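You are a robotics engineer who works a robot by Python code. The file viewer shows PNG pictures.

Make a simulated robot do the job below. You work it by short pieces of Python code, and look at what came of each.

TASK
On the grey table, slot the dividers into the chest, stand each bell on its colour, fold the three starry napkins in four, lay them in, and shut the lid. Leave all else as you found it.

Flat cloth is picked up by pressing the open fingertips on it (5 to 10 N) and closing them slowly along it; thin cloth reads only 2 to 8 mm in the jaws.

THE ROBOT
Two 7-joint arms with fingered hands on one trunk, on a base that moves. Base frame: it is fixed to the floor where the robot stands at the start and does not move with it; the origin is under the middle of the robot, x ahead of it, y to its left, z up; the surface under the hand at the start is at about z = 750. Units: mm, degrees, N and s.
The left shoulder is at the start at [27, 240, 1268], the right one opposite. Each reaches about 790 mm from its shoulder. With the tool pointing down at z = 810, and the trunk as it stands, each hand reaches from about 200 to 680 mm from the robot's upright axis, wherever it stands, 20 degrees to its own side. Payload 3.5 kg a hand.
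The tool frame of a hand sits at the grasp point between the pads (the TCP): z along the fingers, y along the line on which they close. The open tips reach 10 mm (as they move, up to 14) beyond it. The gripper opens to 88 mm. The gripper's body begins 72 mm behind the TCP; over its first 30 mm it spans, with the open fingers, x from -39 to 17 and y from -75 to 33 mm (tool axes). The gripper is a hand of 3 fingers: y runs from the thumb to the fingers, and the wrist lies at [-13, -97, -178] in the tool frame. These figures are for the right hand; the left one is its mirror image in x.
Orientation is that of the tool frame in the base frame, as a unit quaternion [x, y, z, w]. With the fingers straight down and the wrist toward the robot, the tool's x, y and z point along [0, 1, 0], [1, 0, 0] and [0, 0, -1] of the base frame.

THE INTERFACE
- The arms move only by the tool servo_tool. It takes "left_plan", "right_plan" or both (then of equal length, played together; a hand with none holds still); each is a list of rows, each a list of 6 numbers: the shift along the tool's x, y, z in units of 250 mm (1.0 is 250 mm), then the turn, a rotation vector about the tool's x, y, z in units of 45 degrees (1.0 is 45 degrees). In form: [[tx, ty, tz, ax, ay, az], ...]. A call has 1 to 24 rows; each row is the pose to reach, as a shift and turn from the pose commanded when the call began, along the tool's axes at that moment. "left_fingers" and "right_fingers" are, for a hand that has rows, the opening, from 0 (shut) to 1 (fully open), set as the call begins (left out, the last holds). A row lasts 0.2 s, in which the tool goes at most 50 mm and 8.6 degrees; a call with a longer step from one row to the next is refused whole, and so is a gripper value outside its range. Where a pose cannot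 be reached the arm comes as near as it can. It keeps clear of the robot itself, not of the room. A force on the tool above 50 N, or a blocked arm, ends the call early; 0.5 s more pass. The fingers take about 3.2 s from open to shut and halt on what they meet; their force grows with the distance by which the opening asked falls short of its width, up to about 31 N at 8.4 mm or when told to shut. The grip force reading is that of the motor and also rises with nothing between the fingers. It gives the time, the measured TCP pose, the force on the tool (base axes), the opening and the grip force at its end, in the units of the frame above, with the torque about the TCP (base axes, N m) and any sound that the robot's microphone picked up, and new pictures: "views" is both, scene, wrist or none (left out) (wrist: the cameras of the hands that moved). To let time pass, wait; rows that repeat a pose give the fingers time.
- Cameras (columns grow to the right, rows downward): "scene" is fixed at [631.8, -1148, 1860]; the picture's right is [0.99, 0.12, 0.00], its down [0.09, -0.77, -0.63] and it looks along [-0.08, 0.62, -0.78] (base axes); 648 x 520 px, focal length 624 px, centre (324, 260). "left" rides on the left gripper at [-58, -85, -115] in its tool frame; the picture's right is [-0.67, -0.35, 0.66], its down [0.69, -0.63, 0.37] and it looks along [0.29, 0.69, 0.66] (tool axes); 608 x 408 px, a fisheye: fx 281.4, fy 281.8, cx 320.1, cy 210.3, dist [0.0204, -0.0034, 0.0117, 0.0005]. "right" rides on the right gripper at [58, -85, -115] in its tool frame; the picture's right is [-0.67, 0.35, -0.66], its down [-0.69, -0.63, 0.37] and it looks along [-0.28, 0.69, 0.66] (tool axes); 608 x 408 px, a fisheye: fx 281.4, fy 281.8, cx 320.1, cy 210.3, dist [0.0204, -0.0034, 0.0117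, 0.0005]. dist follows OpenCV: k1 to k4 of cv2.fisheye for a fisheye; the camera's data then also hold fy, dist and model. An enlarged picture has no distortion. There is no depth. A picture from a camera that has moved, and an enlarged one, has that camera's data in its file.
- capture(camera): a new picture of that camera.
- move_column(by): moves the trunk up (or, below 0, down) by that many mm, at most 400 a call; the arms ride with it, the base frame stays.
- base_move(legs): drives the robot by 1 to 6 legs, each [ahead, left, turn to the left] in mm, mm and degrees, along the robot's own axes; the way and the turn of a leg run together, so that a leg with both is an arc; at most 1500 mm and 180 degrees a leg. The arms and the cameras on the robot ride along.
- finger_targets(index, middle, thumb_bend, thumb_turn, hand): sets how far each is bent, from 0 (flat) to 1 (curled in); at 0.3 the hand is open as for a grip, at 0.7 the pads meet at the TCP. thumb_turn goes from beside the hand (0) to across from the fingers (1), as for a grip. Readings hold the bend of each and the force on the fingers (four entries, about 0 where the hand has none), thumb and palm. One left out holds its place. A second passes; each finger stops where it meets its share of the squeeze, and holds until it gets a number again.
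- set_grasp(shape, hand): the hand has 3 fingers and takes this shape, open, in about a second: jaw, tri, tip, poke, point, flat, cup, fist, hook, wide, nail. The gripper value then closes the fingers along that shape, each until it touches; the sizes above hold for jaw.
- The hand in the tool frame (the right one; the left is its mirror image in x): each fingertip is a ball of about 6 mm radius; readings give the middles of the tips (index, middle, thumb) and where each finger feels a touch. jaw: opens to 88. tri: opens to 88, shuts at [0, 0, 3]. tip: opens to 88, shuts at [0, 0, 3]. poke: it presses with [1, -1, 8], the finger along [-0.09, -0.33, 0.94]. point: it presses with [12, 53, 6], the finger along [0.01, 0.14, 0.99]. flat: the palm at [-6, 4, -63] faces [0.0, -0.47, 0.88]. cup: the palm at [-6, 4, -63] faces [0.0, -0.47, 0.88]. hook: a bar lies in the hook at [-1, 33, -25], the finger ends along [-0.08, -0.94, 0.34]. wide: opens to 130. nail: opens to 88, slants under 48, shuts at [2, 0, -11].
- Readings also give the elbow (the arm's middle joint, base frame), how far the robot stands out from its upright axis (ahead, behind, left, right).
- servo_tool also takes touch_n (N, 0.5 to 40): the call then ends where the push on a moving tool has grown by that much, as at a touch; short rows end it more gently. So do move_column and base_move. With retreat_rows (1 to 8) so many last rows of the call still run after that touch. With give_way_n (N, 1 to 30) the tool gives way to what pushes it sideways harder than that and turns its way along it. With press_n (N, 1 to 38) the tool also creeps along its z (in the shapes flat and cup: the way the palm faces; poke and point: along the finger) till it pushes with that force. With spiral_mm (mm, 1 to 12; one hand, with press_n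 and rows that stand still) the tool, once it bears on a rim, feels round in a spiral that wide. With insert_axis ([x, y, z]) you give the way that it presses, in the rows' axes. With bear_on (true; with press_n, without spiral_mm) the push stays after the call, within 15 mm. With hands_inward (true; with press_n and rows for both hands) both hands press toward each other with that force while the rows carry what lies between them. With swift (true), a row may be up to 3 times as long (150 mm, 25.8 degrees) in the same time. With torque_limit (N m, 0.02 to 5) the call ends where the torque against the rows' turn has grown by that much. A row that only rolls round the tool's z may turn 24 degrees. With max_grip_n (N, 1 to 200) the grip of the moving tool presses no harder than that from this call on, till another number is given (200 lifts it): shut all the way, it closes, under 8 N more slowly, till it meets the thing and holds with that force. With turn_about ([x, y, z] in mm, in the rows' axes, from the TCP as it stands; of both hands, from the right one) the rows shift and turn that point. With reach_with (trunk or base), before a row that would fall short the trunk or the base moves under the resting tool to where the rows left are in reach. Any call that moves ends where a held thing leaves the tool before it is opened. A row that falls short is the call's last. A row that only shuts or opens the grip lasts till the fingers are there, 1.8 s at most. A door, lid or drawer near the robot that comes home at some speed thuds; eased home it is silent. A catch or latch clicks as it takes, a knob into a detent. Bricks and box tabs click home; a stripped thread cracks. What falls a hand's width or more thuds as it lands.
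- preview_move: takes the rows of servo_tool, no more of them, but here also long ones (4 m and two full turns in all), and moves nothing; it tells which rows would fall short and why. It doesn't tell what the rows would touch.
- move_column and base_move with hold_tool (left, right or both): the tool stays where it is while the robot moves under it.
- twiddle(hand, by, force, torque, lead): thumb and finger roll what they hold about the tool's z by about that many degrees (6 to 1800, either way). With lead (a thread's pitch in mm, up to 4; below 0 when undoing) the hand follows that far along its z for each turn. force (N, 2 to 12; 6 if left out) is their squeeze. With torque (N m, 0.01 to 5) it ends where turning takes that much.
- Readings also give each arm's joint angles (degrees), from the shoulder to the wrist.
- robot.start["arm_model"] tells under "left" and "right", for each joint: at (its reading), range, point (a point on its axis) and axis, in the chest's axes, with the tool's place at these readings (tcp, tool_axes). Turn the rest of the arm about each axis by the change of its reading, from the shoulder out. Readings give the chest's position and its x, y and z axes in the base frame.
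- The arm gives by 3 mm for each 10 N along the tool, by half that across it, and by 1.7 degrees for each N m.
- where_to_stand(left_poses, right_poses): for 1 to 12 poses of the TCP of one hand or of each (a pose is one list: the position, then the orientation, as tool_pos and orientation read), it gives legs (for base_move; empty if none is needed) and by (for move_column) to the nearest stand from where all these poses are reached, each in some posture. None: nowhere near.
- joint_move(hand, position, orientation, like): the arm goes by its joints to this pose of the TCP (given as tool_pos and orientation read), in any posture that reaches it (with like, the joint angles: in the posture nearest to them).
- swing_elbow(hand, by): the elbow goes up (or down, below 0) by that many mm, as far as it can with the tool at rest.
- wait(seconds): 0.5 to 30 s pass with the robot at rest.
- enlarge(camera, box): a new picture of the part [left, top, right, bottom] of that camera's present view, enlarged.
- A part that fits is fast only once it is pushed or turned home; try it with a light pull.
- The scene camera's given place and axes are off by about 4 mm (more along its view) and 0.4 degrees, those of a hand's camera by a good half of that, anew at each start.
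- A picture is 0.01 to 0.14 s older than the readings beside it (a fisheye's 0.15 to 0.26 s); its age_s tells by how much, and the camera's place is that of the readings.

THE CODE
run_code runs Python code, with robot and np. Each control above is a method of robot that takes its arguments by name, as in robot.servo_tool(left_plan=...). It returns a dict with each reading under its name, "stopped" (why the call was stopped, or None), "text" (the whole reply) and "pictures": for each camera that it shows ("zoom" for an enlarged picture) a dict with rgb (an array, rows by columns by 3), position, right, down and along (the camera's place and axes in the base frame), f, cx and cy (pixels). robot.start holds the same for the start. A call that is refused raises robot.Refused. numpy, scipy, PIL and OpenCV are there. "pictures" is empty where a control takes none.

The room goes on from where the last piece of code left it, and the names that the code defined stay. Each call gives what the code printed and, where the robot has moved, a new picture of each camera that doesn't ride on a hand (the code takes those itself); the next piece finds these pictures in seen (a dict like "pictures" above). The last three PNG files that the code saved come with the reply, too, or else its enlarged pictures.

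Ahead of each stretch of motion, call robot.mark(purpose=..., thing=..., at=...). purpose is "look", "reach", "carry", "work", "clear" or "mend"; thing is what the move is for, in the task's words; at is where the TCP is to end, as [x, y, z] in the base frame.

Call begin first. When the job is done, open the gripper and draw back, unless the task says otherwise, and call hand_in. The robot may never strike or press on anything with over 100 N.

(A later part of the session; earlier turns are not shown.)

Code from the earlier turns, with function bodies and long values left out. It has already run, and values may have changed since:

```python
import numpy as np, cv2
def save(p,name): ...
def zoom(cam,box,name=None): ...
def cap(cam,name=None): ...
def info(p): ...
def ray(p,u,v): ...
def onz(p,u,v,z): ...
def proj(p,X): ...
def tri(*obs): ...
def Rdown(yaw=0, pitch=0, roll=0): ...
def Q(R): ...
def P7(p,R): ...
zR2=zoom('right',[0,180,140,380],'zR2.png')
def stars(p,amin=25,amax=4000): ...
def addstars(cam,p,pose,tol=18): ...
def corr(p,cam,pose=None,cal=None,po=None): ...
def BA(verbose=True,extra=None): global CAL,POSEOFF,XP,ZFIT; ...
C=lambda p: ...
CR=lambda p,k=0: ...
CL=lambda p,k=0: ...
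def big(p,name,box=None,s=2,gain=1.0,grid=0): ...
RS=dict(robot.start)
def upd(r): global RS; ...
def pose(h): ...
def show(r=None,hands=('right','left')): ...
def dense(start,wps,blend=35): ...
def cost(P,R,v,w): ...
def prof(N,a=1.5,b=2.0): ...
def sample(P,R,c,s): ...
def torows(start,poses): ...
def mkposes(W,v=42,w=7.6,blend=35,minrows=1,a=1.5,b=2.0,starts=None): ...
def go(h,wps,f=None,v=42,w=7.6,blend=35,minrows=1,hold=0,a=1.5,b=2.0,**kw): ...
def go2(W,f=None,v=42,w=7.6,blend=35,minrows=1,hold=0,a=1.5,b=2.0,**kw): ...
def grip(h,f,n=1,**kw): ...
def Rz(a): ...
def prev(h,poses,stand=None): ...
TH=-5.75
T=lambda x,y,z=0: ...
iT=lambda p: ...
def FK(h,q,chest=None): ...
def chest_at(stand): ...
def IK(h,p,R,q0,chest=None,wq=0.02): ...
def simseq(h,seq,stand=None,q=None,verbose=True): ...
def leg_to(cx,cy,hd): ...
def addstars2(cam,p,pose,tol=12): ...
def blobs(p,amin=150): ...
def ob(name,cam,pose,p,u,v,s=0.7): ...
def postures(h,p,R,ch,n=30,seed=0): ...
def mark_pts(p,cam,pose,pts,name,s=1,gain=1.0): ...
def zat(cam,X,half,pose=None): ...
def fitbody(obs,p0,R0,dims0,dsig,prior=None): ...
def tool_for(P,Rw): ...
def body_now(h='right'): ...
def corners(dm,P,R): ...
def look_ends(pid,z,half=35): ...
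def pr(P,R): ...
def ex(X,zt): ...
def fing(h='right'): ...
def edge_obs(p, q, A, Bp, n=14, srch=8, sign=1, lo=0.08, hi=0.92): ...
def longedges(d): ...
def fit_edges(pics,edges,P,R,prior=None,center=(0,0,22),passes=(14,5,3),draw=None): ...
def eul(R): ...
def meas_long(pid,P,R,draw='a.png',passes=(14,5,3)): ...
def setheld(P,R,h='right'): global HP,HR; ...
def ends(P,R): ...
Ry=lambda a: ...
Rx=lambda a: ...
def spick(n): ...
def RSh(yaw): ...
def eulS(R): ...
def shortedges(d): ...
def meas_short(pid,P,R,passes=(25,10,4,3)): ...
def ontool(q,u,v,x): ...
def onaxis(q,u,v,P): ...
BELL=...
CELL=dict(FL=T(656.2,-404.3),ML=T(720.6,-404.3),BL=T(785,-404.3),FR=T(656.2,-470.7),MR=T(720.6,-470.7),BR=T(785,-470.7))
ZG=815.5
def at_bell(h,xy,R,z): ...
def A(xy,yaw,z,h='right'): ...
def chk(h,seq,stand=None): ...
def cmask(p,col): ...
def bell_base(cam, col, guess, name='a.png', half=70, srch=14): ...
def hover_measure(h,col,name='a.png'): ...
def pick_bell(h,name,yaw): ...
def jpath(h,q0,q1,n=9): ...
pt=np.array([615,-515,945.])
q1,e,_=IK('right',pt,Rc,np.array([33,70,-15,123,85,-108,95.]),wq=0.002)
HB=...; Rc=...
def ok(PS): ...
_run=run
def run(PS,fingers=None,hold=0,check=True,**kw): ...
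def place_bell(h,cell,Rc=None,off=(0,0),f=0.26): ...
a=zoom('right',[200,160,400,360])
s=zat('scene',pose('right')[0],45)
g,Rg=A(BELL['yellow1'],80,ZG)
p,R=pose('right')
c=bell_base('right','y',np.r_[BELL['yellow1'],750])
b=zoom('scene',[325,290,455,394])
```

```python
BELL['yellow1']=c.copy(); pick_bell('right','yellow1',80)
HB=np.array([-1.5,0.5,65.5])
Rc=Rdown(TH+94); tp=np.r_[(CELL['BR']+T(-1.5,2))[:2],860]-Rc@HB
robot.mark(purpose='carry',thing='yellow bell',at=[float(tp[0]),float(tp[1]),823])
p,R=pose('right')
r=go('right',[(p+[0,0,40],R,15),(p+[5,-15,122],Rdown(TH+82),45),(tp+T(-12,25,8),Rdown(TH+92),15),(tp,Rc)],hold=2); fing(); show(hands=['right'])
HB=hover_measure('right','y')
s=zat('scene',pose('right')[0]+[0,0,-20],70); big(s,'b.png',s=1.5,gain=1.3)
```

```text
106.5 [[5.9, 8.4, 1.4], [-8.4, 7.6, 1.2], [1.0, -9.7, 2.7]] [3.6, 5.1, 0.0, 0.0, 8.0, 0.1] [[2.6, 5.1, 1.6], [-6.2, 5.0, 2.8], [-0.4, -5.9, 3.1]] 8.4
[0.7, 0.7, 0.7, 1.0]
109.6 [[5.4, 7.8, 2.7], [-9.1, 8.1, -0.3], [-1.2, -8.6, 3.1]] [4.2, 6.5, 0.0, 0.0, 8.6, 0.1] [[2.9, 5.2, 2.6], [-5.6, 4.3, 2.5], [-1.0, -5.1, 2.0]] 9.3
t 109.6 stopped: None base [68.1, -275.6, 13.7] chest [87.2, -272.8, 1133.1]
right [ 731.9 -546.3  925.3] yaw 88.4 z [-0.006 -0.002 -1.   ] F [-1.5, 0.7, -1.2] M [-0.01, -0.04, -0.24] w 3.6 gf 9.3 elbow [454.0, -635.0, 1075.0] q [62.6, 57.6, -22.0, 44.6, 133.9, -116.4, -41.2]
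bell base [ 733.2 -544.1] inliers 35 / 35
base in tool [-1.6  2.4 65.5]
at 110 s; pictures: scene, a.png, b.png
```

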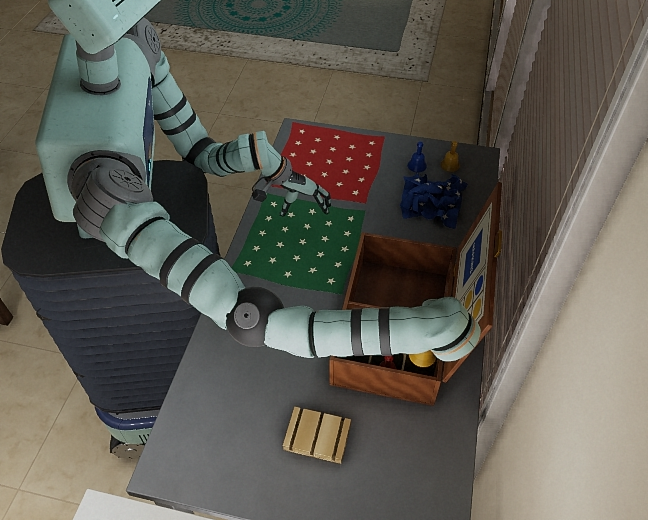

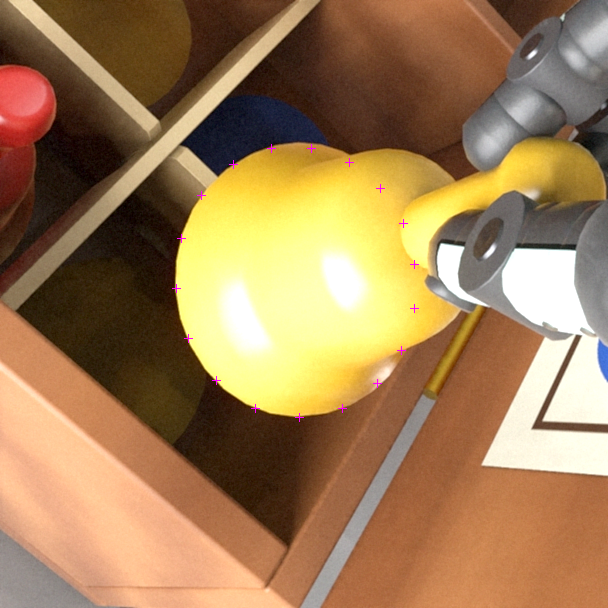

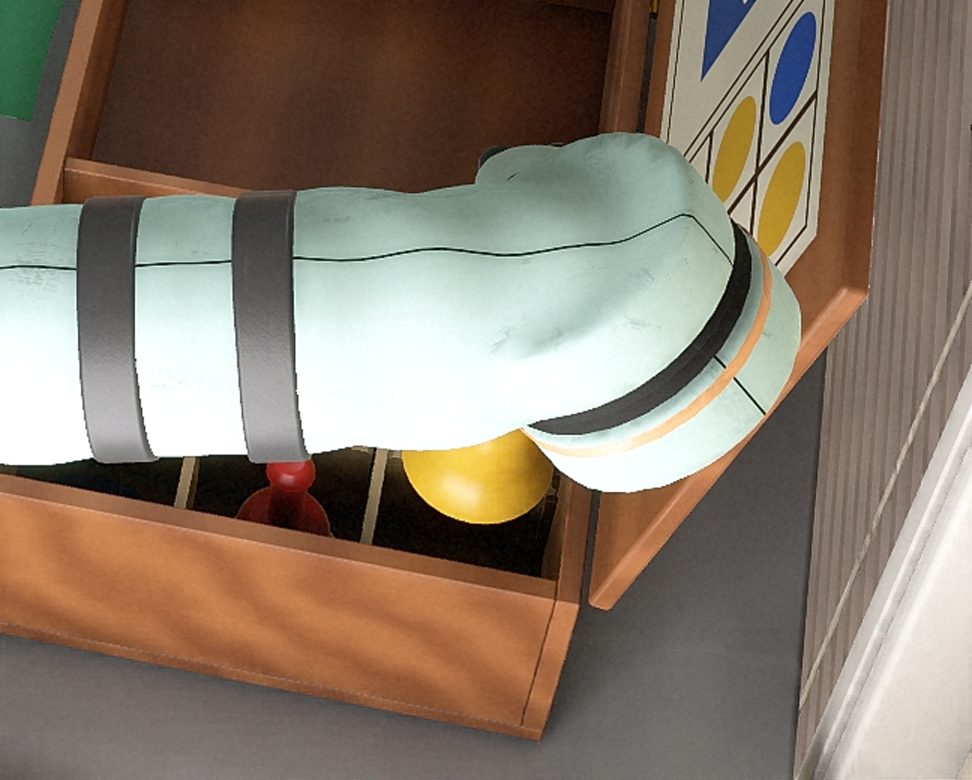

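```python
place_bell('right','BR',None,off=(-1,2),f=0.23)
a=zoom('right',[200,160,400,360]); big(a,'a.png',s=1.2,gain=1.3)
cB=T(90,-330); standB=(cB[0],cB[1],TH-35,0)
def chest_from_now(stand):
    cx,cy,hd,dz=stand; x,y,h0=RS['robot x, y, heading']; M=Rz(hd-h0); cp,cR=np.array(RS['chest position']),np.array(RS['chest axes']).T
    return (M@(cp-[x,y,0])+[cx,cy,dz],M@cR)
chest_at=chest_from_now
print('shoulders',iT(FK('left',RS['left_joint angles'],chest_at(standB))[2][1]),iT(FK('right',RS['right_joint angles'])[2][1]))
L=lambda xy,yaw,z:A(xy,yaw,z,'left')
for yaw in (-30,-50,-70):
    sq=[L([420,-260],-5,880),L(BELL['blue1'],yaw,880),L(BELL['blue1'],yaw,ZG),L(BELL['blue1'],yaw,930)]
    chk('left',sq); simseq('left',sq)
```

```text
t 112.9 stopped: None base [68.1, -275.6, 13.7] chest [86.8, -272.4, 1133.2]
right [ 731.2 -547.2  823.4] yaw 88.4 z [-0.01  0.   -1.  ] F [-1.8, 0.3, 1.8] M [0.1, -0.09, -0.17] w 3.6 gf 9.7 elbow [457.0, -607.0, 1039.0] q [59.5, 49.4, -20.8, 31.5, 124.0, -107.1, -58.6]
base z 757.9
113.9 [[6.0, 15.3, 3.1], [-10.0, 14.9, 2.0], [-0.2, -14.1, 2.9]] [0.0, 0.1, 0.0, 0.0, 3.5, 0.0] [None, None, [0.7, -31.8, -25.1]] 0.1
shoulders [ 282.554 -170.936 1128.432] [ 245.809 -465.194 1134.443]
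every row is in reach
[ 420. -262.  880.] err 0.0/0.0 [  29.   -9.  -46.  123.   42. -140.   79.] elbow [193. -79. 855.]
[ 345. -423.  880.] err 0.0/0.0 [  36.  -19.  -65.  108.   43. -128.   76.] elbow [ 213. -137.  883.]
[ 345. -423.  816.] err 0.0/0.0 [  38.  -12.  -71.  104.   37. -112.   75.] elbow [ 222. -100.  874.]
[ 345. -423.  930.] err 0.0/0.0 [  48.  -21.  -61.  110.   61. -142.   92.] elbow [ 257. -144.  915.]
every row is in reach
[ 420. -262.  880.] err 0.0/0.0 [  29.   -9.  -46.  123.   42. -140.   79.] elbow [193. -79. 855.]
[ 344. -423.  880.] err 0.0/0.0 [  40.  -15.  -61.  109.   54. -119.   56.] elbow [ 234. -115.  886.]
[ 344. -423.  816.] err 0.0/0.0 [  38.   -9.  -67.  105.   45. -102.   50.] elbow [228. -85. 873.]
[ 344. -423.  930.] err 0.0/0.0 [  43.  -21.  -55.  111.   63. -133.   63.] elbow [ 243. -142.  904.]
every row is in reach
[ 420. -262.  880.] err 0.0/0.0 [  29.   -9.  -46.  123.   42. -140.   79.] elbow [193. -79. 855.]
[ 344. -423.  880.] err 0.0/0.0 [  42.  -15.  -55.  106.   67. -115.   35.] elbow [ 244. -110.  890.]
[ 344. -423.  816.] err 0.0/0.0 [  37.  -10.  -60.  102.   58. -101.   24.] elbow [225. -88. 872.]
[ 344. -423.  930.] err 0.0/0.0 [  49.  -17.  -51.  108.   76. -125.   44.] elbow [ 268. -124.  914.]
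at 114 s; pictures: scene, a.png
```

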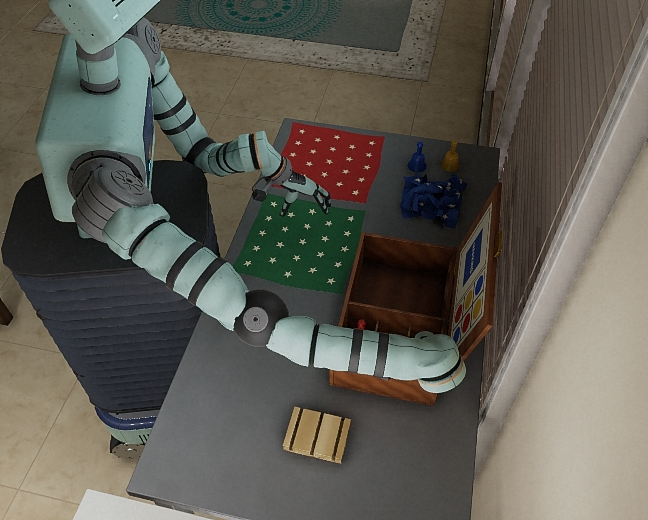

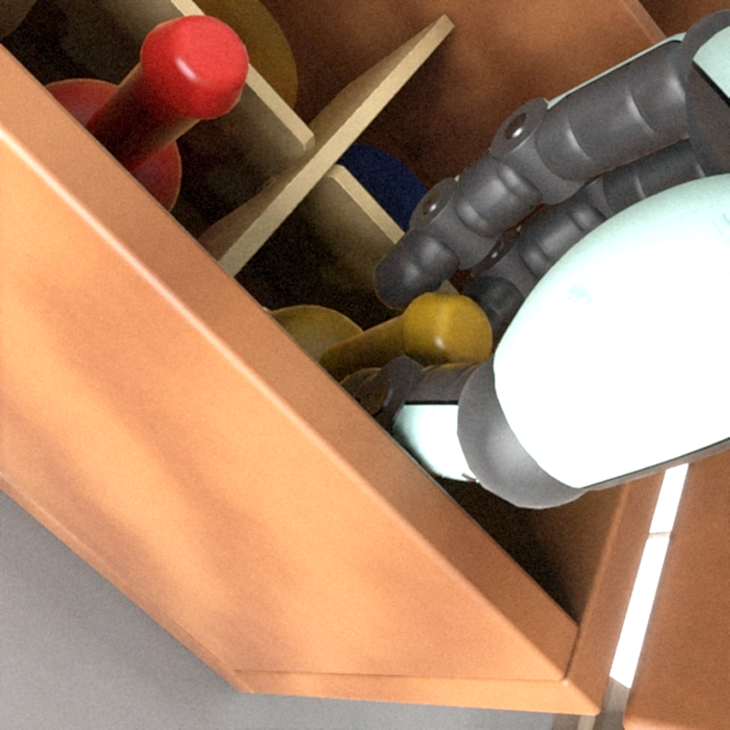

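```python
for u,v in [(0,608),(300,608),(608,608),(0,320),(440,290)]: print(onz(zR2,u,v,0).round(),end=' ')
print()
cB=T(90,-330); standB=(cB[0],cB[1],TH-34,0)
x,y,h0=RS['robot x, y, heading']; M=Rz(standB[2]-h0)
def carried(p,R): return M@(p-[x,y,0])+[cB[0],cB[1],0],M@R
st=carried(*L(BELL['blue1'],-40,930)); print('left after turn',st[0])
sq=[st,L(CELL['FR'],0,925),L(CELL['FR'],0,823),L(CELL['FR'],0,890),L(BELL['blue2'],0,890),L(BELL['blue2'],0,ZG),L(BELL['blue2'],0,925),L(CELL['BL'],-92,925),L(CELL['BL'],-92,823),L(CELL['BL'],-92,890),L(BELL['yellow2'],10,890),L(BELL['yellow2'],10,ZG),L(BELL['yellow2'],10,925),L(CELL['ML'],-35,925),L(CELL['ML'],-35,823)]
chk('left',sq,standB); simseq('left',sq,standB,q=[45,-15,-58,110,60,-135,75])
rest=(np.array([x,y,0])+Rz(h0)@np.array([450,-290,935]),Rdown(h0+15)); print(rest[0],carried(*rest)[0])
simseq('right',[(np.array([720,-547,900.]),pose('right')[1]),rest]);
```

```text
[-279. -509.    0.] [-263. -949.    0.] [ -226. -1921.     0.] [ -61. -194.    0.] [ 213. -896.    0.] 
left after turn [ 102.46  -647.121  930.   ]
every row is in reach
[ 102. -647.  930.] err 0.0/0.0 [  46.  -21.  -58.  111.   61. -136.   77.] elbow [ 274. -404.  909.]
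[ 606. -536.  925.] err 0.0/0.0 [  46.    4.   -3.  106.   40. -149.   97.] elbow [ 408. -335.  902.]
[ 606. -536.  823.] err 0.0/0.0 [  37.   14.  -15.  100.   34. -126.   97.] elbow [ 416. -271.  879.]
[ 606. -536.  890.] err 0.0/0.0 [  42.    7.   -7.  105.   38. -141.   96.] elbow [ 410. -311.  890.]
[717.  86. 890.] err 0.0/0.0 [   3.   45.   73.   84.   75. -110.   11.] elbow [395.  -5. 932.]
[717.  86. 816.] err 0.0/0.0 [  3.  38.  72.  79.  67. -97.  -1.] elbow [381. -23. 908.]
[717.  86. 925.] err 0.0/0.0 [   1.   49.   73.   85.   80. -115.   17.] elbow [400.   8. 949.]
[ 739. -481.  925.] err 0.0/0.0 [  58.   32.   15.   63.   94. -125.  -13.] elbow [ 527. -266.  994.]
[ 739. -481.  823.] err 0.0/0.0 [  52.   28.   16.   55.   83. -109.  -32.] elbow [ 508. -264.  962.]
[ 739. -481.  890.] err 0.0/0.0 [  55.   30.   15.   61.   91. -120.  -19.] elbow [ 520. -264.  981.]
[802.  99. 890.] err 0.0/0.0 [ 12.  57.  63.  59.  60. -92.  10.] elbow [455. -12. 985.]
[802.  99. 816.] err 0.0/0.0 [ 12.  53.  61.  52.  56. -78.   1.] elbow [448. -21. 965.]
[802.  99. 925.] err 0.0/0.0 [ 13.  60.  63.  60.  62. -97.  13.] elbow [462.  -8. 999.]
[ 676. -476.  925.] err 0.0/0.0 [  40.   30.    3.  105.   67. -121.   55.] elbow [ 484. -218.  923.]
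[ 676. -476.  823.] err 0.0/0.0 [ 31.  28.  -2.  99.  52. -98.  43.] elbow [ 450. -192.  891.]
[ 574.08  -450.772  935.   ] [ 217.027 -848.068  935.   ]
[ 720. -547.  900.] err 0.0/0.0 [  57.   58.  -21.   49.  132. -112.  -43.] elbow [ 444. -645. 1056.]
[ 574. -451.  935.] err 0.0/0.0 [ 25.  72.  -9. 129.  86. -88.  59.] elbow [ 340. -740. 1044.]
at 114 s; pictures: scene
```

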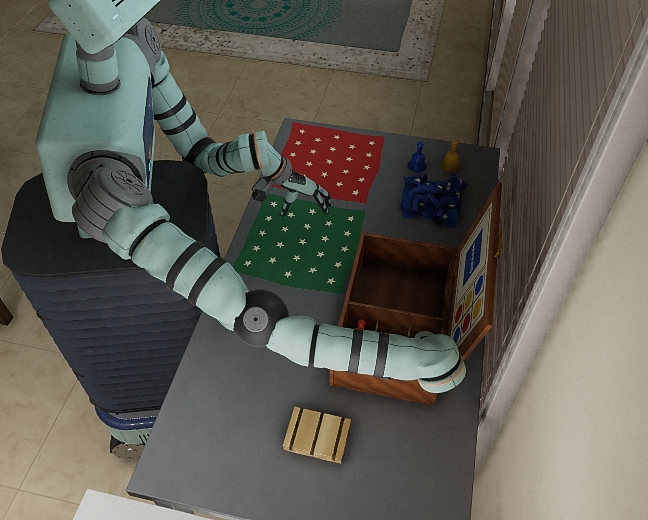

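```python
p,R=pose('right')
for yaw in (80,95,110):
    wps=[(p+[0,0,30],R,6),(p+T(-25,0,68),R,25),(np.array([440,-440,880.]),Rdown(TH+yaw),30),A(BELL['blue1'],yaw,847)+(8,),A(BELL['blue1'],yaw,ZG)]
    P1=mkposes({'right':wps})['right']
    wps=[A(BELL['blue1'],yaw,835)+(10,),(np.array([480,-490,925.]),Rdown(TH+70),50),A(CELL['FR'],45,928)+(8,),A(CELL['FR'],45,823)]
    P2=mkposes({'right':wps},starts={'right':P1[-1]})['right']
    sq=P1[1::2]+[P1[-1]]+P2[1::2]+[P2[-1]]+[A(CELL['FR'],45,900),A(CELL['FL'],-20,900),A(CELL['FL'],-20,823)]
    print(yaw,len(sq),end=' '); chk('right',sq)
simseq('right',sq);
```

```text
80 18 right hand would fall short: row 6, 7, 8, 9, 10 (row 6: joint 4 at its end (1 is at the shoulder); short by 63.0 mm and 0.0 degrees; another posture of the arm reaches the last pose; with reach_with the robot looks for a place from which the rows are in reach)
95 18 right hand would fall short: row 6, 7, 8, 9, 10 (row 6: joint 4 at its end (1 is at the shoulder); short by 33.0 mm and 0.0 degrees; another posture of the arm reaches the last pose; with reach_with the robot looks for a place from which the rows are in reach)
110 19 right hand would fall short: row 6 (row 6: joint 4 at its end (1 is at the shoulder); short by 5.0 mm and 0.0 degrees; another posture of the arm reaches the last pose; with reach_with the robot looks for a place from which the rows are in reach)
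[ 718. -544.  874.] err 0.0/0.0 [  55.   56.  -20.   49.  130. -109.  -46.] elbow [ 441. -642. 1043.]
[ 648. -520.  889.] err 0.0/0.0 [  40.   64.  -17.   79.  134. -103.  -36.] elbow [ 391. -698. 1033.]
[ 575. -492.  886.] err 0.0/0.0 [ 28.  68. -12.  99. 133. -97. -32.] elbow [ 350. -728. 1029.]
[ 501. -464.  883.] err 0.0/0.0 [ 18.  70.  -8. 117. 129. -91. -28.] elbow [ 318. -746. 1027.]
[ 428. -438.  875.] err 0.0/0.0 [  9.  70.  -7. 132. 123. -87. -23.] elbow [ 291. -756. 1021.]
[ 355. -424.  851.] err 7.8/7.8 [  -2.   51.   -1.  142.  116. -103.  -13.] elbow [ 225. -726.  939.]
[ 344. -422.  816.] err 1.9/1.9 [  -8.   38.   -0.  142.  110. -114.  -15.] elbow [ 176. -688.  896.]
[ 344. -422.  816.] err 1.9/1.9 [  -8.   37.   -0.  142.  111. -115.  -14.] elbow [ 174. -684.  893.]
[ 361. -431.  847.] err 6.6/6.6 [ -5.  54.   0. 142. 112. -96. -14.] elbow [ 216. -739.  953.]
[ 410. -455.  879.] err 0.0/0.0 [ -5.  58.  10. 141. 113. -93.  -4.] elbow [ 223. -751.  974.]
[ 457. -478.  909.] err 0.0/0.0 [ -4.  62.  16. 136. 112. -91.   6.] elbow [ 238. -759.  994.]
[ 518. -503.  926.] err 0.0/0.0 [  2.  65.  16. 128. 109. -89.  15.] elbow [ 263. -759. 1007.]
[ 590. -527.  928.] err 0.0/0.0 [ 12.  66.  10. 116. 101. -88.  22.] elbow [ 298. -748. 1011.]
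[ 605. -533.  865.] err 0.0/0.0 [ 11.  58.   6. 111.  90. -84.  17.] elbow [ 290. -729.  971.]
[ 605. -533.  823.] err 0.0/0.0 [  9.  53.   4. 108.  85. -80.  11.] elbow [ 280. -717.  948.]
[ 605. -533.  823.] err 0.0/0.0 [  9.  53.   4. 108.  85. -80.  11.] elbow [ 280. -717.  948.]
[ 605. -533.  900.] err 0.0/0.0 [ 13.  63.   8. 113.  95. -86.  21.] elbow [ 299. -739.  993.]
[ 613. -467.  900.] err 0.0/0.0 [  35.   51.  -18.  122.   80. -141.  129.] elbow [ 382. -663.  968.]
[ 613. -467.  823.] err 0.0/0.0 [  29.   50.  -25.  116.   60. -122.  120.] elbow [ 357. -666.  947.]
at 114 s; pictures: scene
```

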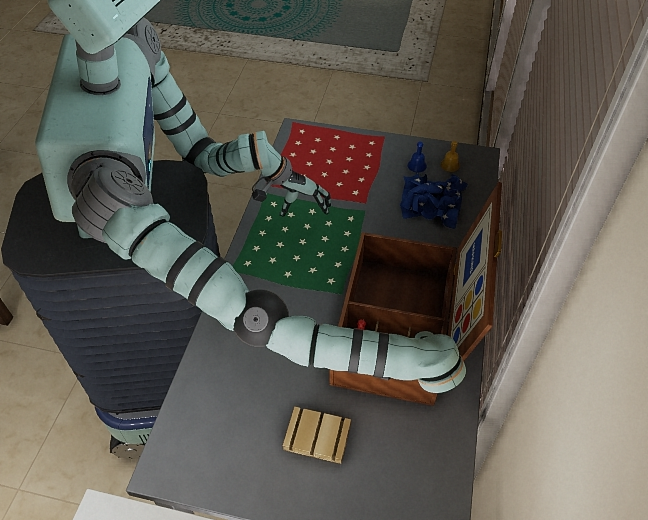

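```python
yaw=122
w1_=[(p+[0,0,30],R,6),(p+T(-25,0,68),R,25),(np.array([430,-438,880.]),Rdown(TH+yaw-3),30),A(BELL['blue1'],yaw,847)]
P1=mkposes({'right':w1_+[A(BELL['blue1'],yaw,ZG)]})['right']
w2_=[A(BELL['blue1'],yaw,835)+(10,),(np.array([480,-490,925.]),Rdown(TH+95),50),A(CELL['FR'],55,928)+(8,),A(CELL['FR'],55,823)]
P2=mkposes({'right':w2_},starts={'right':P1[-1]})['right']
sq=P1[1::2]+[P1[-1]]+P2[1::2]+[P2[-1]]
t=prev('right',sq)['text']; print(t)
if 'every row' in t:
    g,Rg=A(BELL['blue1'],yaw,ZG); robot.mark(purpose='reach',thing='blue bell',at=[float(x) for x in g])
    r=go('right',[w1_[0]],f=0.23,b=0,v=30) if False else None
    r=go('right',w1_,hold=2,f=0.25); show(hands=['right'])
    c=bell_base('right','b',np.r_[BELL['blue1'],750]); print(BELL['blue1'])
    b=zoom('scene',[325,290,455,394]); big(b,'c.png',s=1.5,gain=1.5)
```

```text
every row is in reach
right fingertips at the last pose, as now bent (base frame): [[611.0, -518.0, 820.0], [623.0, -528.0, 821.0], [596.0, -544.0, 821.0]]
t 117.8 stopped: None base [68.1, -275.6, 13.7] chest [86.0, -272.9, 1132.5]
right [ 343.8 -422.   846.8] yaw 116.0 z [ 0.002  0.    -1.   ] F [-1.2, -0.8, 0.3] M [0.18, -0.2, -0.17] w 21.8 gf 0.0 elbow [262.0, -756.0, 996.1] q [3.1, 66.0, -12.0, 143.8, 114.8, -88.5, -24.4]
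bell base [ 346.2 -422.3] inliers 35 / 35
[ 345.15  -421.734]
at 118 s; pictures: scene, a.png, c.png
```

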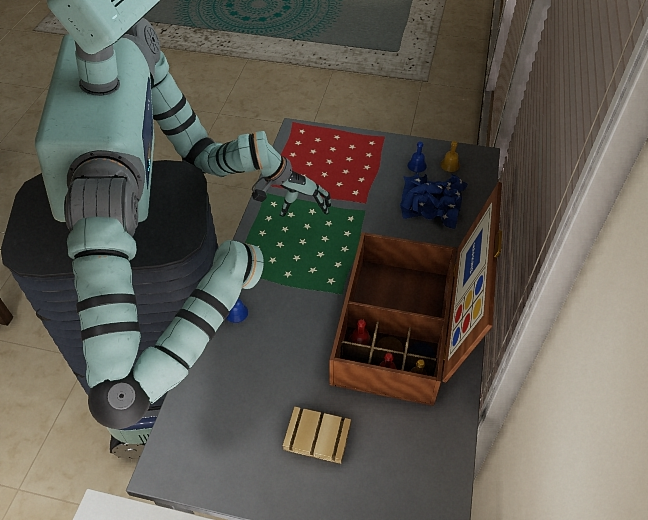

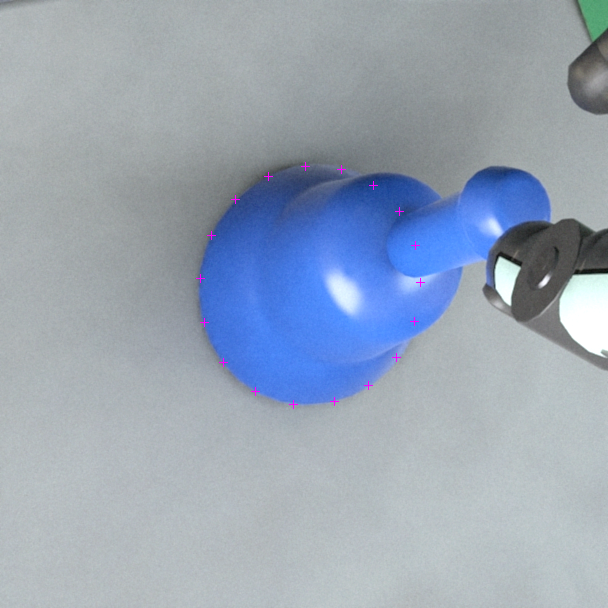

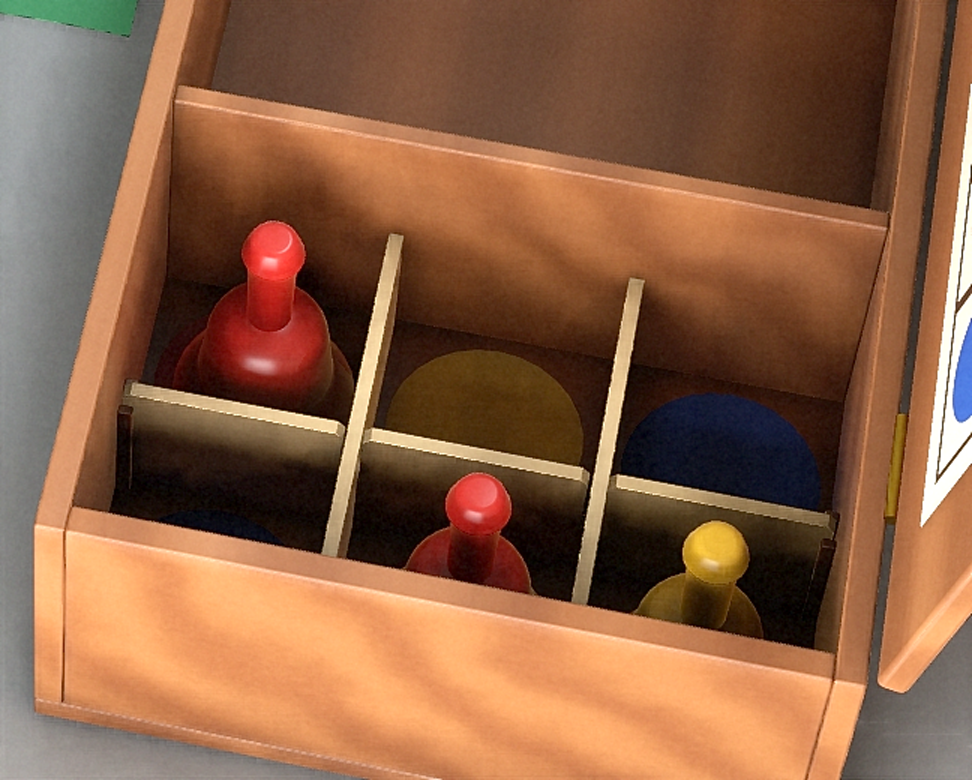

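```python
BELL['blue1']=(c+BELL['blue1'])/2
g,Rg=A(BELL['blue1'],yaw,ZG)
r=go('right',[(g,Rg)],v=14,f=0.3,max_grip_n=10)
r=upd(robot.finger_targets(index=0.74,middle=0.74,thumb_bend=0.72,hand='right')); fing()
HB=np.array([-1.5,1,65.5])
Rc=Rdown(TH+52); tp=np.r_[CELL['FR'][:2],859]-Rc@HB
robot.mark(purpose='carry',thing='blue bell',at=[float(tp[0]),float(tp[1]),823])
p,R=pose('right')
r=go('right',[(p+[2,0,20],R,10),(np.array([470,-485,932.]),Rdown(TH+98),50),(tp+[-6,0,6],Rdown(TH+55),8),(tp,Rc)],hold=2); fing(); show(hands=['right'])
HB=hover_measure('right','b')
s=zat('scene',pose('right')[0]+[0,0,-50],45); big(s,'b.png',s=1.5,gain=1.3)
```

```text
120.2 [[6.1, 8.1, 1.8], [-9.8, 8.0, 1.6], [1.6, -8.3, 2.4]] [4.1, 4.2, 0.1, 0.0, 7.8, 0.0] [[2.9, 5.8, 2.0], [-6.6, 5.4, 1.7], [-0.5, -4.2, 3.0]] 7.9
123.3 [[6.1, 8.1, 1.8], [-10.0, 8.4, 1.9], [-0.2, -7.8, 2.8]] [4.1, 4.7, 0.1, 0.0, 7.9, 0.0] [[3.3, 6.8, 1.8], [-7.5, 6.0, 2.0], [-0.9, -4.2, 2.5]] 8.5
t 123.3 stopped: None base [68.2, -275.6, 13.7] chest [86.4, -273.2, 1132.7]
right [ 604.3 -533.4  924.4] yaw 46.2 z [ 0.002 -0.001 -1.   ] F [-1.4, -0.9, 0.1] M [0.17, -0.19, -0.09] w 3.6 gf 8.5 elbow [304.0, -767.0, 1073.0] q [13.5, 79.4, -0.2, 111.4, 105.8, -71.2, 11.3]
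bell base [ 605.7 -531.6] inliers 26 / 35
base in tool [ 0.3  2.2 65.5]
at 123 s; pictures: scene, a.png, b.png
```

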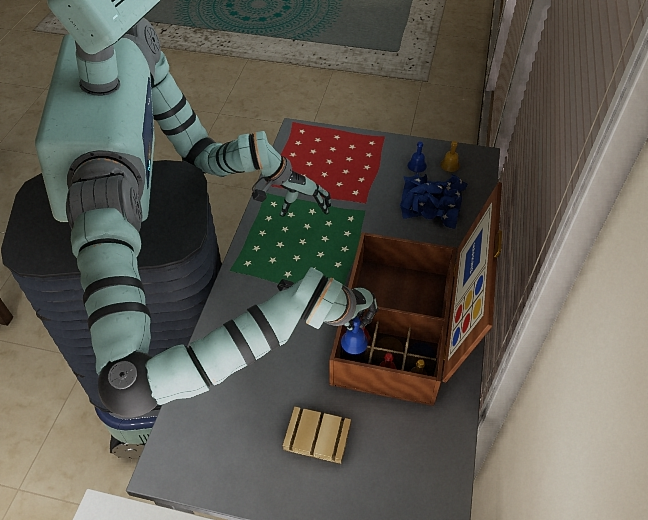

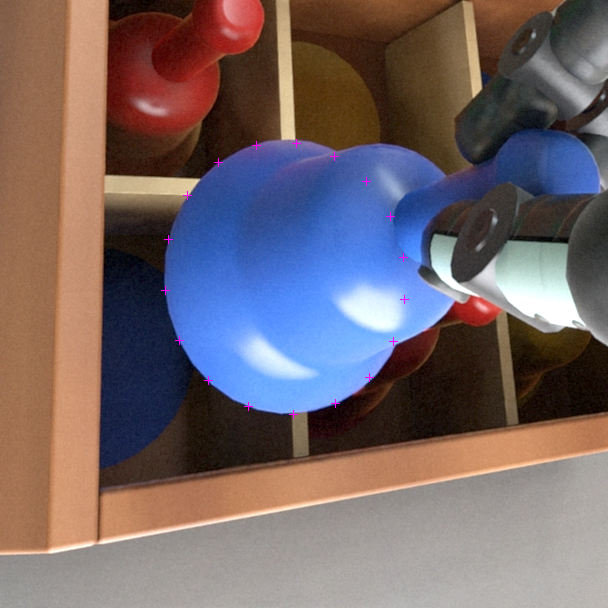

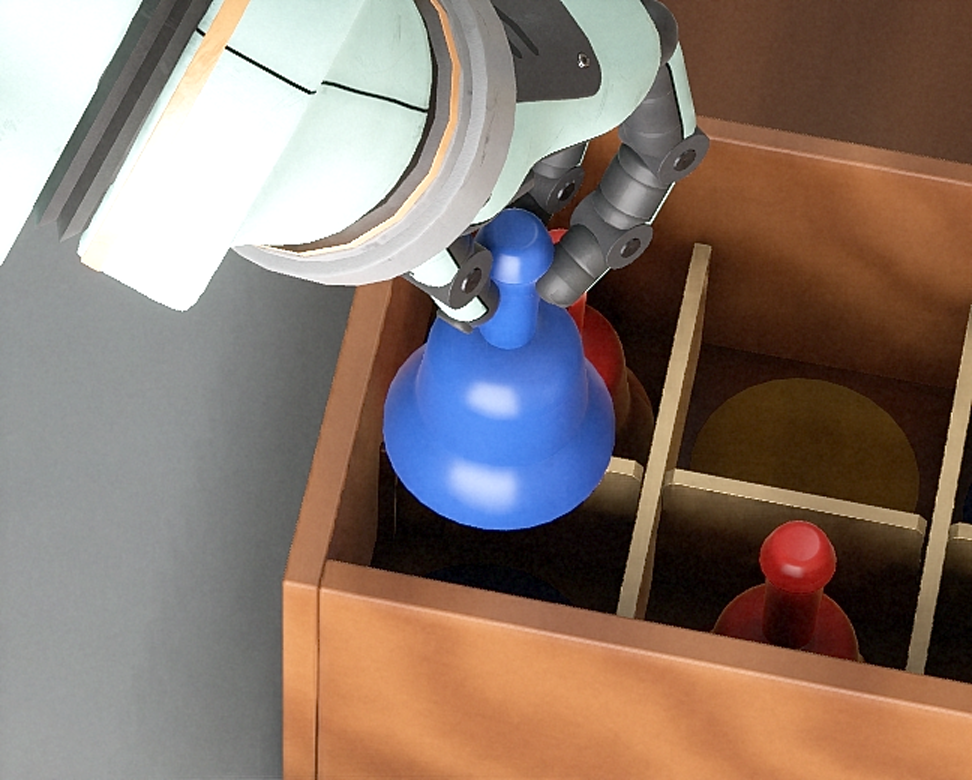

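```python
place_bell('right','FR',None,off=(0,0),f=0.27)
p,R=pose('right'); x,y,h0=RS['robot x, y, heading']
rest=(np.array([x,y,0])+Rz(h0)@np.array([450,-310,935]),Rdown(h0+20))
lt=(np.array([620,30,895.]),Rdown(TH+0))
robot.mark(purpose='reach',thing='blue bell',at=[717,86,815])
pl_,Rl_=pose('left')
r=go2({'right':[(p+[0,0,30],R,6),(p+[-5,5,75],R,20),rest],'left':[(pl_+[30,40,50],None,40),lt]},f={'left':0.3}); show()
b=zoom('scene',[325,290,455,394]); big(b,'c.png',s=1.5,gain=1.5)
q=RS['left_joint angles']
for t in (.25,.5,.75,1):
    q=simseq('left',[lt],(x+(cB[0]-x)*t,y+(cB[1]-y)*t,h0+(standB[2]-h0)*t,0),q=q)
```

```text
t 126.7 stopped: None base [68.2, -275.6, 13.7] chest [85.8, -273.1, 1133.7]
right [ 603.6 -535.6  823.4] yaw 46.3 z [ 0.002 -0.001 -1.   ] F [-1.4, -0.4, 0.5] M [0.2, -0.2, -0.07] w 3.6 gf 8.8 elbow [291.0, -750.0, 1007.0] q [10.3, 66.9, -6.1, 105.9, 92.9, -65.2, 2.4]
base z 757.9
127.8 [[6.0, 18.4, 3.0], [-10.4, 16.9, 2.8], [-0.5, -18.0, 3.4]] [0.0, 0.0, 0.0, 0.0, 0.0, 0.0] [[2.7, 6.8, 2.5], [-7.2, 5.3, 2.4], [-2.0, -4.0, 3.1]] 0.1
t 130.6 stopped: None base [68.2, -275.6, 13.7] chest [87.0, -272.0, 1132.9]
right [ 579.7 -470.1  935. ] yaw 33.5 z [ 0.002 -0.001 -1.   ] F [-0.3, -1.2, -0.1] M [0.28, 0.02, -0.12] w 22.4 gf 0.1 elbow [326.0, -758.0, 1081.0] q [22.2, 80.3, -9.8, 125.9, 89.0, -75.2, 47.8]
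left [618.5  30.7 896.3] yaw -5.6 z [ 0.     0.003 -1.   ] F [0.4, -0.2, -0.4] M [0.03, -0.03, -0.01] w 26.0 gf 0.0 elbow [272.0, 119.0, 949.0] q [50.2, 28.1, -15.3, 91.9, 65.2, -101.9, 43.5]
[620.  30. 895.] err 0.0/0.0 [  35.   41.   -2.  103.   71. -105.   47.] elbow [284. 128. 936.]
[620.  30. 895.] err 0.0/0.0 [  14.   48.   19.  112.   77. -104.   46.] elbow [283. 124. 936.]
[620.  30. 895.] err 0.0/0.0 [  -7.   45.   44.  115.   82. -104.   40.] elbow [277.  93. 933.]
[620.  30. 895.] err 0.0/0.0 [ -23.   36.   66.  114.   87. -103.   30.] elbow [273.  46. 935.]
at 131 s; pictures: scene, c.png
```

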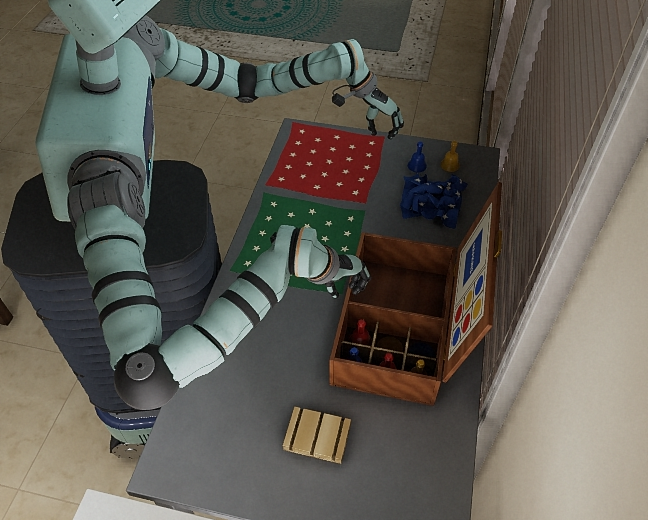

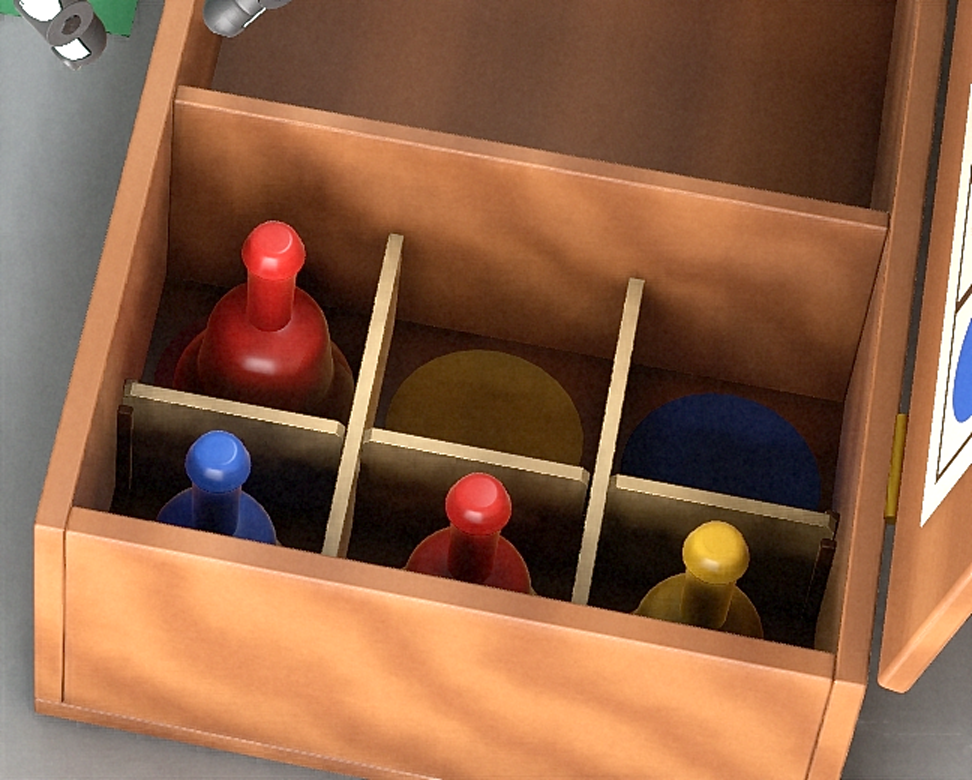

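```python
lg=leg_to(*standB[:3]); print(lg)
r=upd(robot.base_move(legs=[lg],hold_tool='left')); show(); print([l for l in r['text'].split('\n') if 'reach' in l or 'short' in l or 'bump' in l])
print(iT(np.array(RS['robot x, y, heading'])))
pl_=cap('left','a.png'); nb1=zat('left',np.array([770,-30,765.]),75); big(nb1,'b.png',s=1.5,gain=1.2)
```

```text
[2.5981535417513006, -65.14454902003541, -53.45]
t 138.7 stopped: None base [55.2, -335.2, -38.7] chest [69.3, -349.2, 1133.6]
right [ 212.4 -862.4  935.8] yaw -19.2 z [-0.    -0.003 -1.   ] F [-1.7, 1.6, 0.8] M [-0.24, -0.34, -0.02] w 22.4 gf 0.0 elbow [-170.0, -837.0, 1080.0] q [22.8, 80.0, -10.4, 125.5, 88.9, -75.5, 47.8]
left [613.2  37.8 896.4] yaw -4.9 z [ 0.001 -0.001 -1.   ] F [-1.3, -0.8, 0.6] M [0.07, -0.19, 0.2] w 26.0 gf 0.0 elbow [258.0, 60.0, 951.0] q [-26.4, 37.5, 64.8, 113.9, 87.3, -98.3, 30.7]
[]
[  88.505 -327.983  -38.7  ]
at 139 s; pictures: scene, a.png, b.png
```

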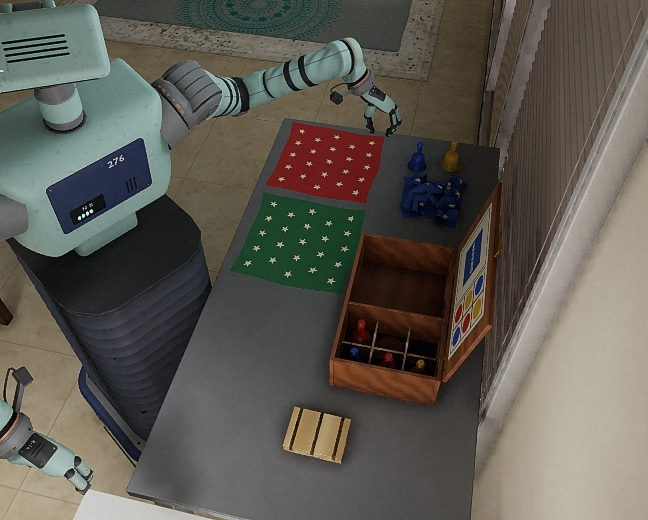

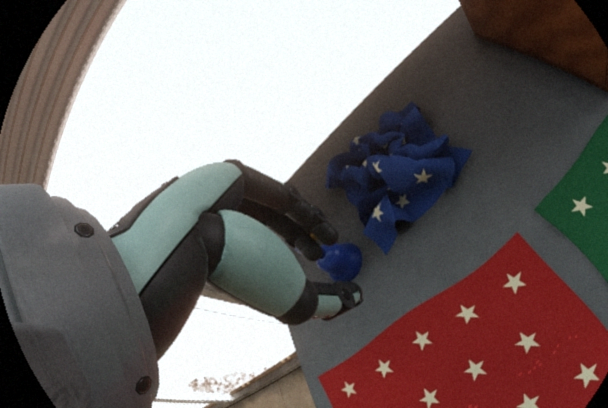

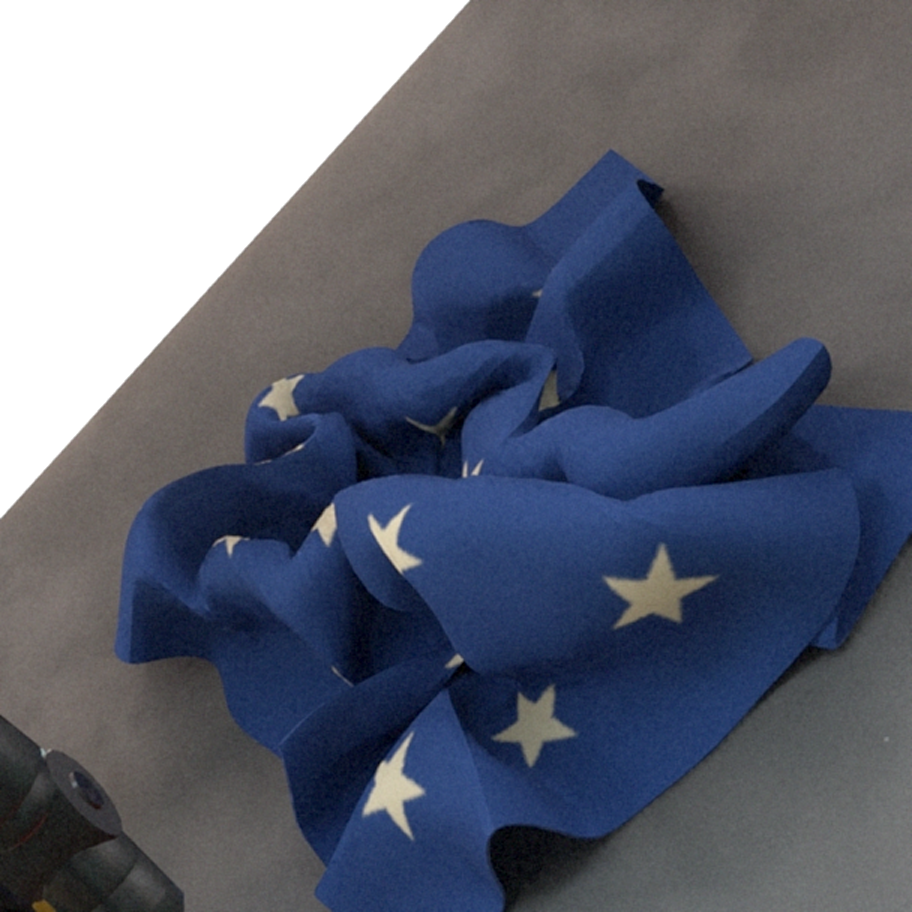

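```python
yaw=-10
g,Rg=L(BELL['blue2'],yaw,ZG); robot.mark(purpose='reach',thing='blue bell',at=[float(x) for x in g])
r=go('left',[(g+[-12,-5,62],Rg,25),(g+[0,0,32],Rg)],hold=2); show(hands=['left'])
c=bell_base('left','b',np.r_[BELL['blue2'],750]); print(BELL['blue2'])
nb2=zat('left',np.array([770,-30,765.]),100); big(nb2,'b.png',s=1.5,gain=1.2)
```

```text
t 140.6 stopped: None base [55.2, -335.2, -38.7] chest [70.0, -349.4, 1132.9]
left [716.4  86.  847.4] yaw -15.8 z [ 0.     0.003 -1.   ] F [-1.0, 0.3, 1.4] M [-0.14, -0.17, 0.25] w 26.0 gf 0.1 elbow [360.0, 39.0, 958.0] q [-9.6, 49.3, 60.1, 75.9, 86.4, -90.1, -2.6]
bell base [715.6  88.7] inliers 35 / 35
[716.204  87.638]
at 141 s; pictures: scene, a.png, b.png
```

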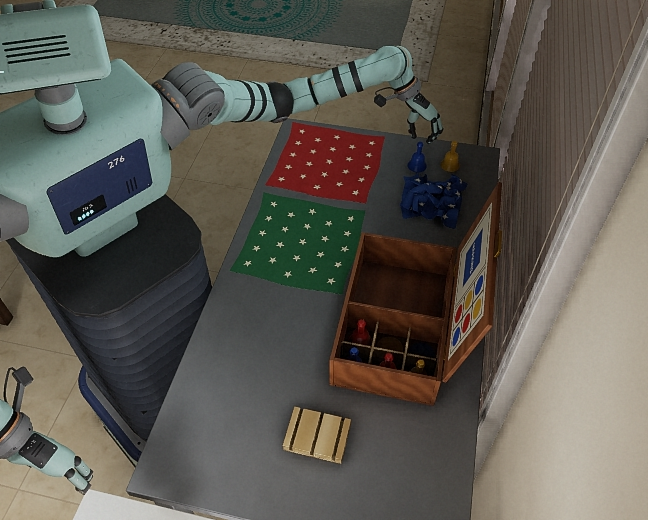

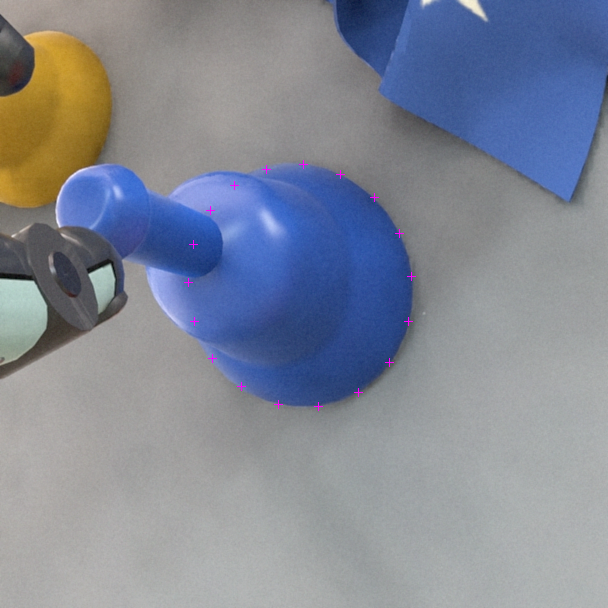

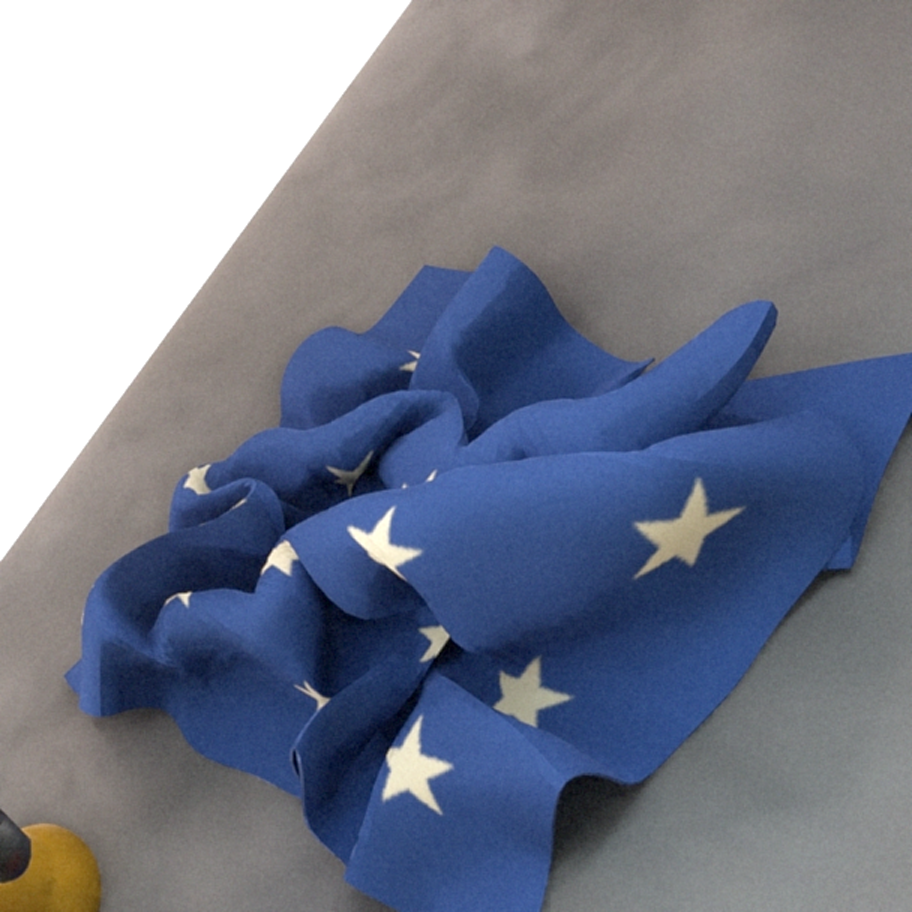

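```python
BELL['blue2']=(c+BELL['blue2'])/2; pick_bell('left','blue2',yaw)
HB=np.array([0.5,1.5,65.5])
Rc=Rdown(TH-81); tp=np.r_[(CELL['BL']+T(-1.5,0))[:2],859]-Rc@HB
robot.mark(purpose='carry',thing='blue bell',at=[float(tp[0]),float(tp[1]),823])
p,R=pose('left')
r=go('left',[(p+[0,0,40],R,15),(p+T(0,-110,118),Rdown(TH-25),60),(tp+T(-15,30,8),Rdown(TH-76),18),(tp,Rc)],hold=2); fing('left'); show(hands=['left'])
HB=hover_measure('left','b')
s=zat('scene',pose('left')[0]+[0,0,0],80); big(s,'b.png',s=1.5,gain=1.3)
```

```text
143.0 [[-5.8, 10.4, 2.1], [9.1, 9.4, 1.4], [-1.2, -8.3, 2.6]] [3.6, 5.2, 0.0, 0.0, 7.9, 0.1] [[-4.1, 7.1, 1.3], [5.5, 7.0, 2.7], [0.0, -3.7, 2.2]] 8.9
[0.68, 0.69, 0.7, 1.0]
147.3 [[-5.8, 10.4, 2.1], [9.2, 9.9, 1.4], [-0.9, -8.0, 3.1]] [3.9, 5.8, 0.0, 0.1, 8.8, 0.0] [[-3.6, 7.0, 2.0], [5.8, 7.1, 2.1], [1.4, -4.2, 0.9]] 9.3
t 147.3 stopped: None base [55.2, -335.2, -38.7] chest [70.8, -351.1, 1133.2]
left [ 740.4 -479.8  927.6] yaw -86.6 z [-0.002 -0.004 -1.   ] F [-0.1, 0.2, 0.4] M [0.04, -0.01, 0.13] w 3.4 gf 9.3 elbow [538.0, -206.0, 1009.0] q [54.3, 44.2, -5.3, 69.1, 100.1, -103.1, -6.1]
bell base [ 741.  -481.9] inliers 33 / 35
base in tool [ 0.6  1.9 65.5]
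at 147 s; pictures: scene, a.png, b.png
```

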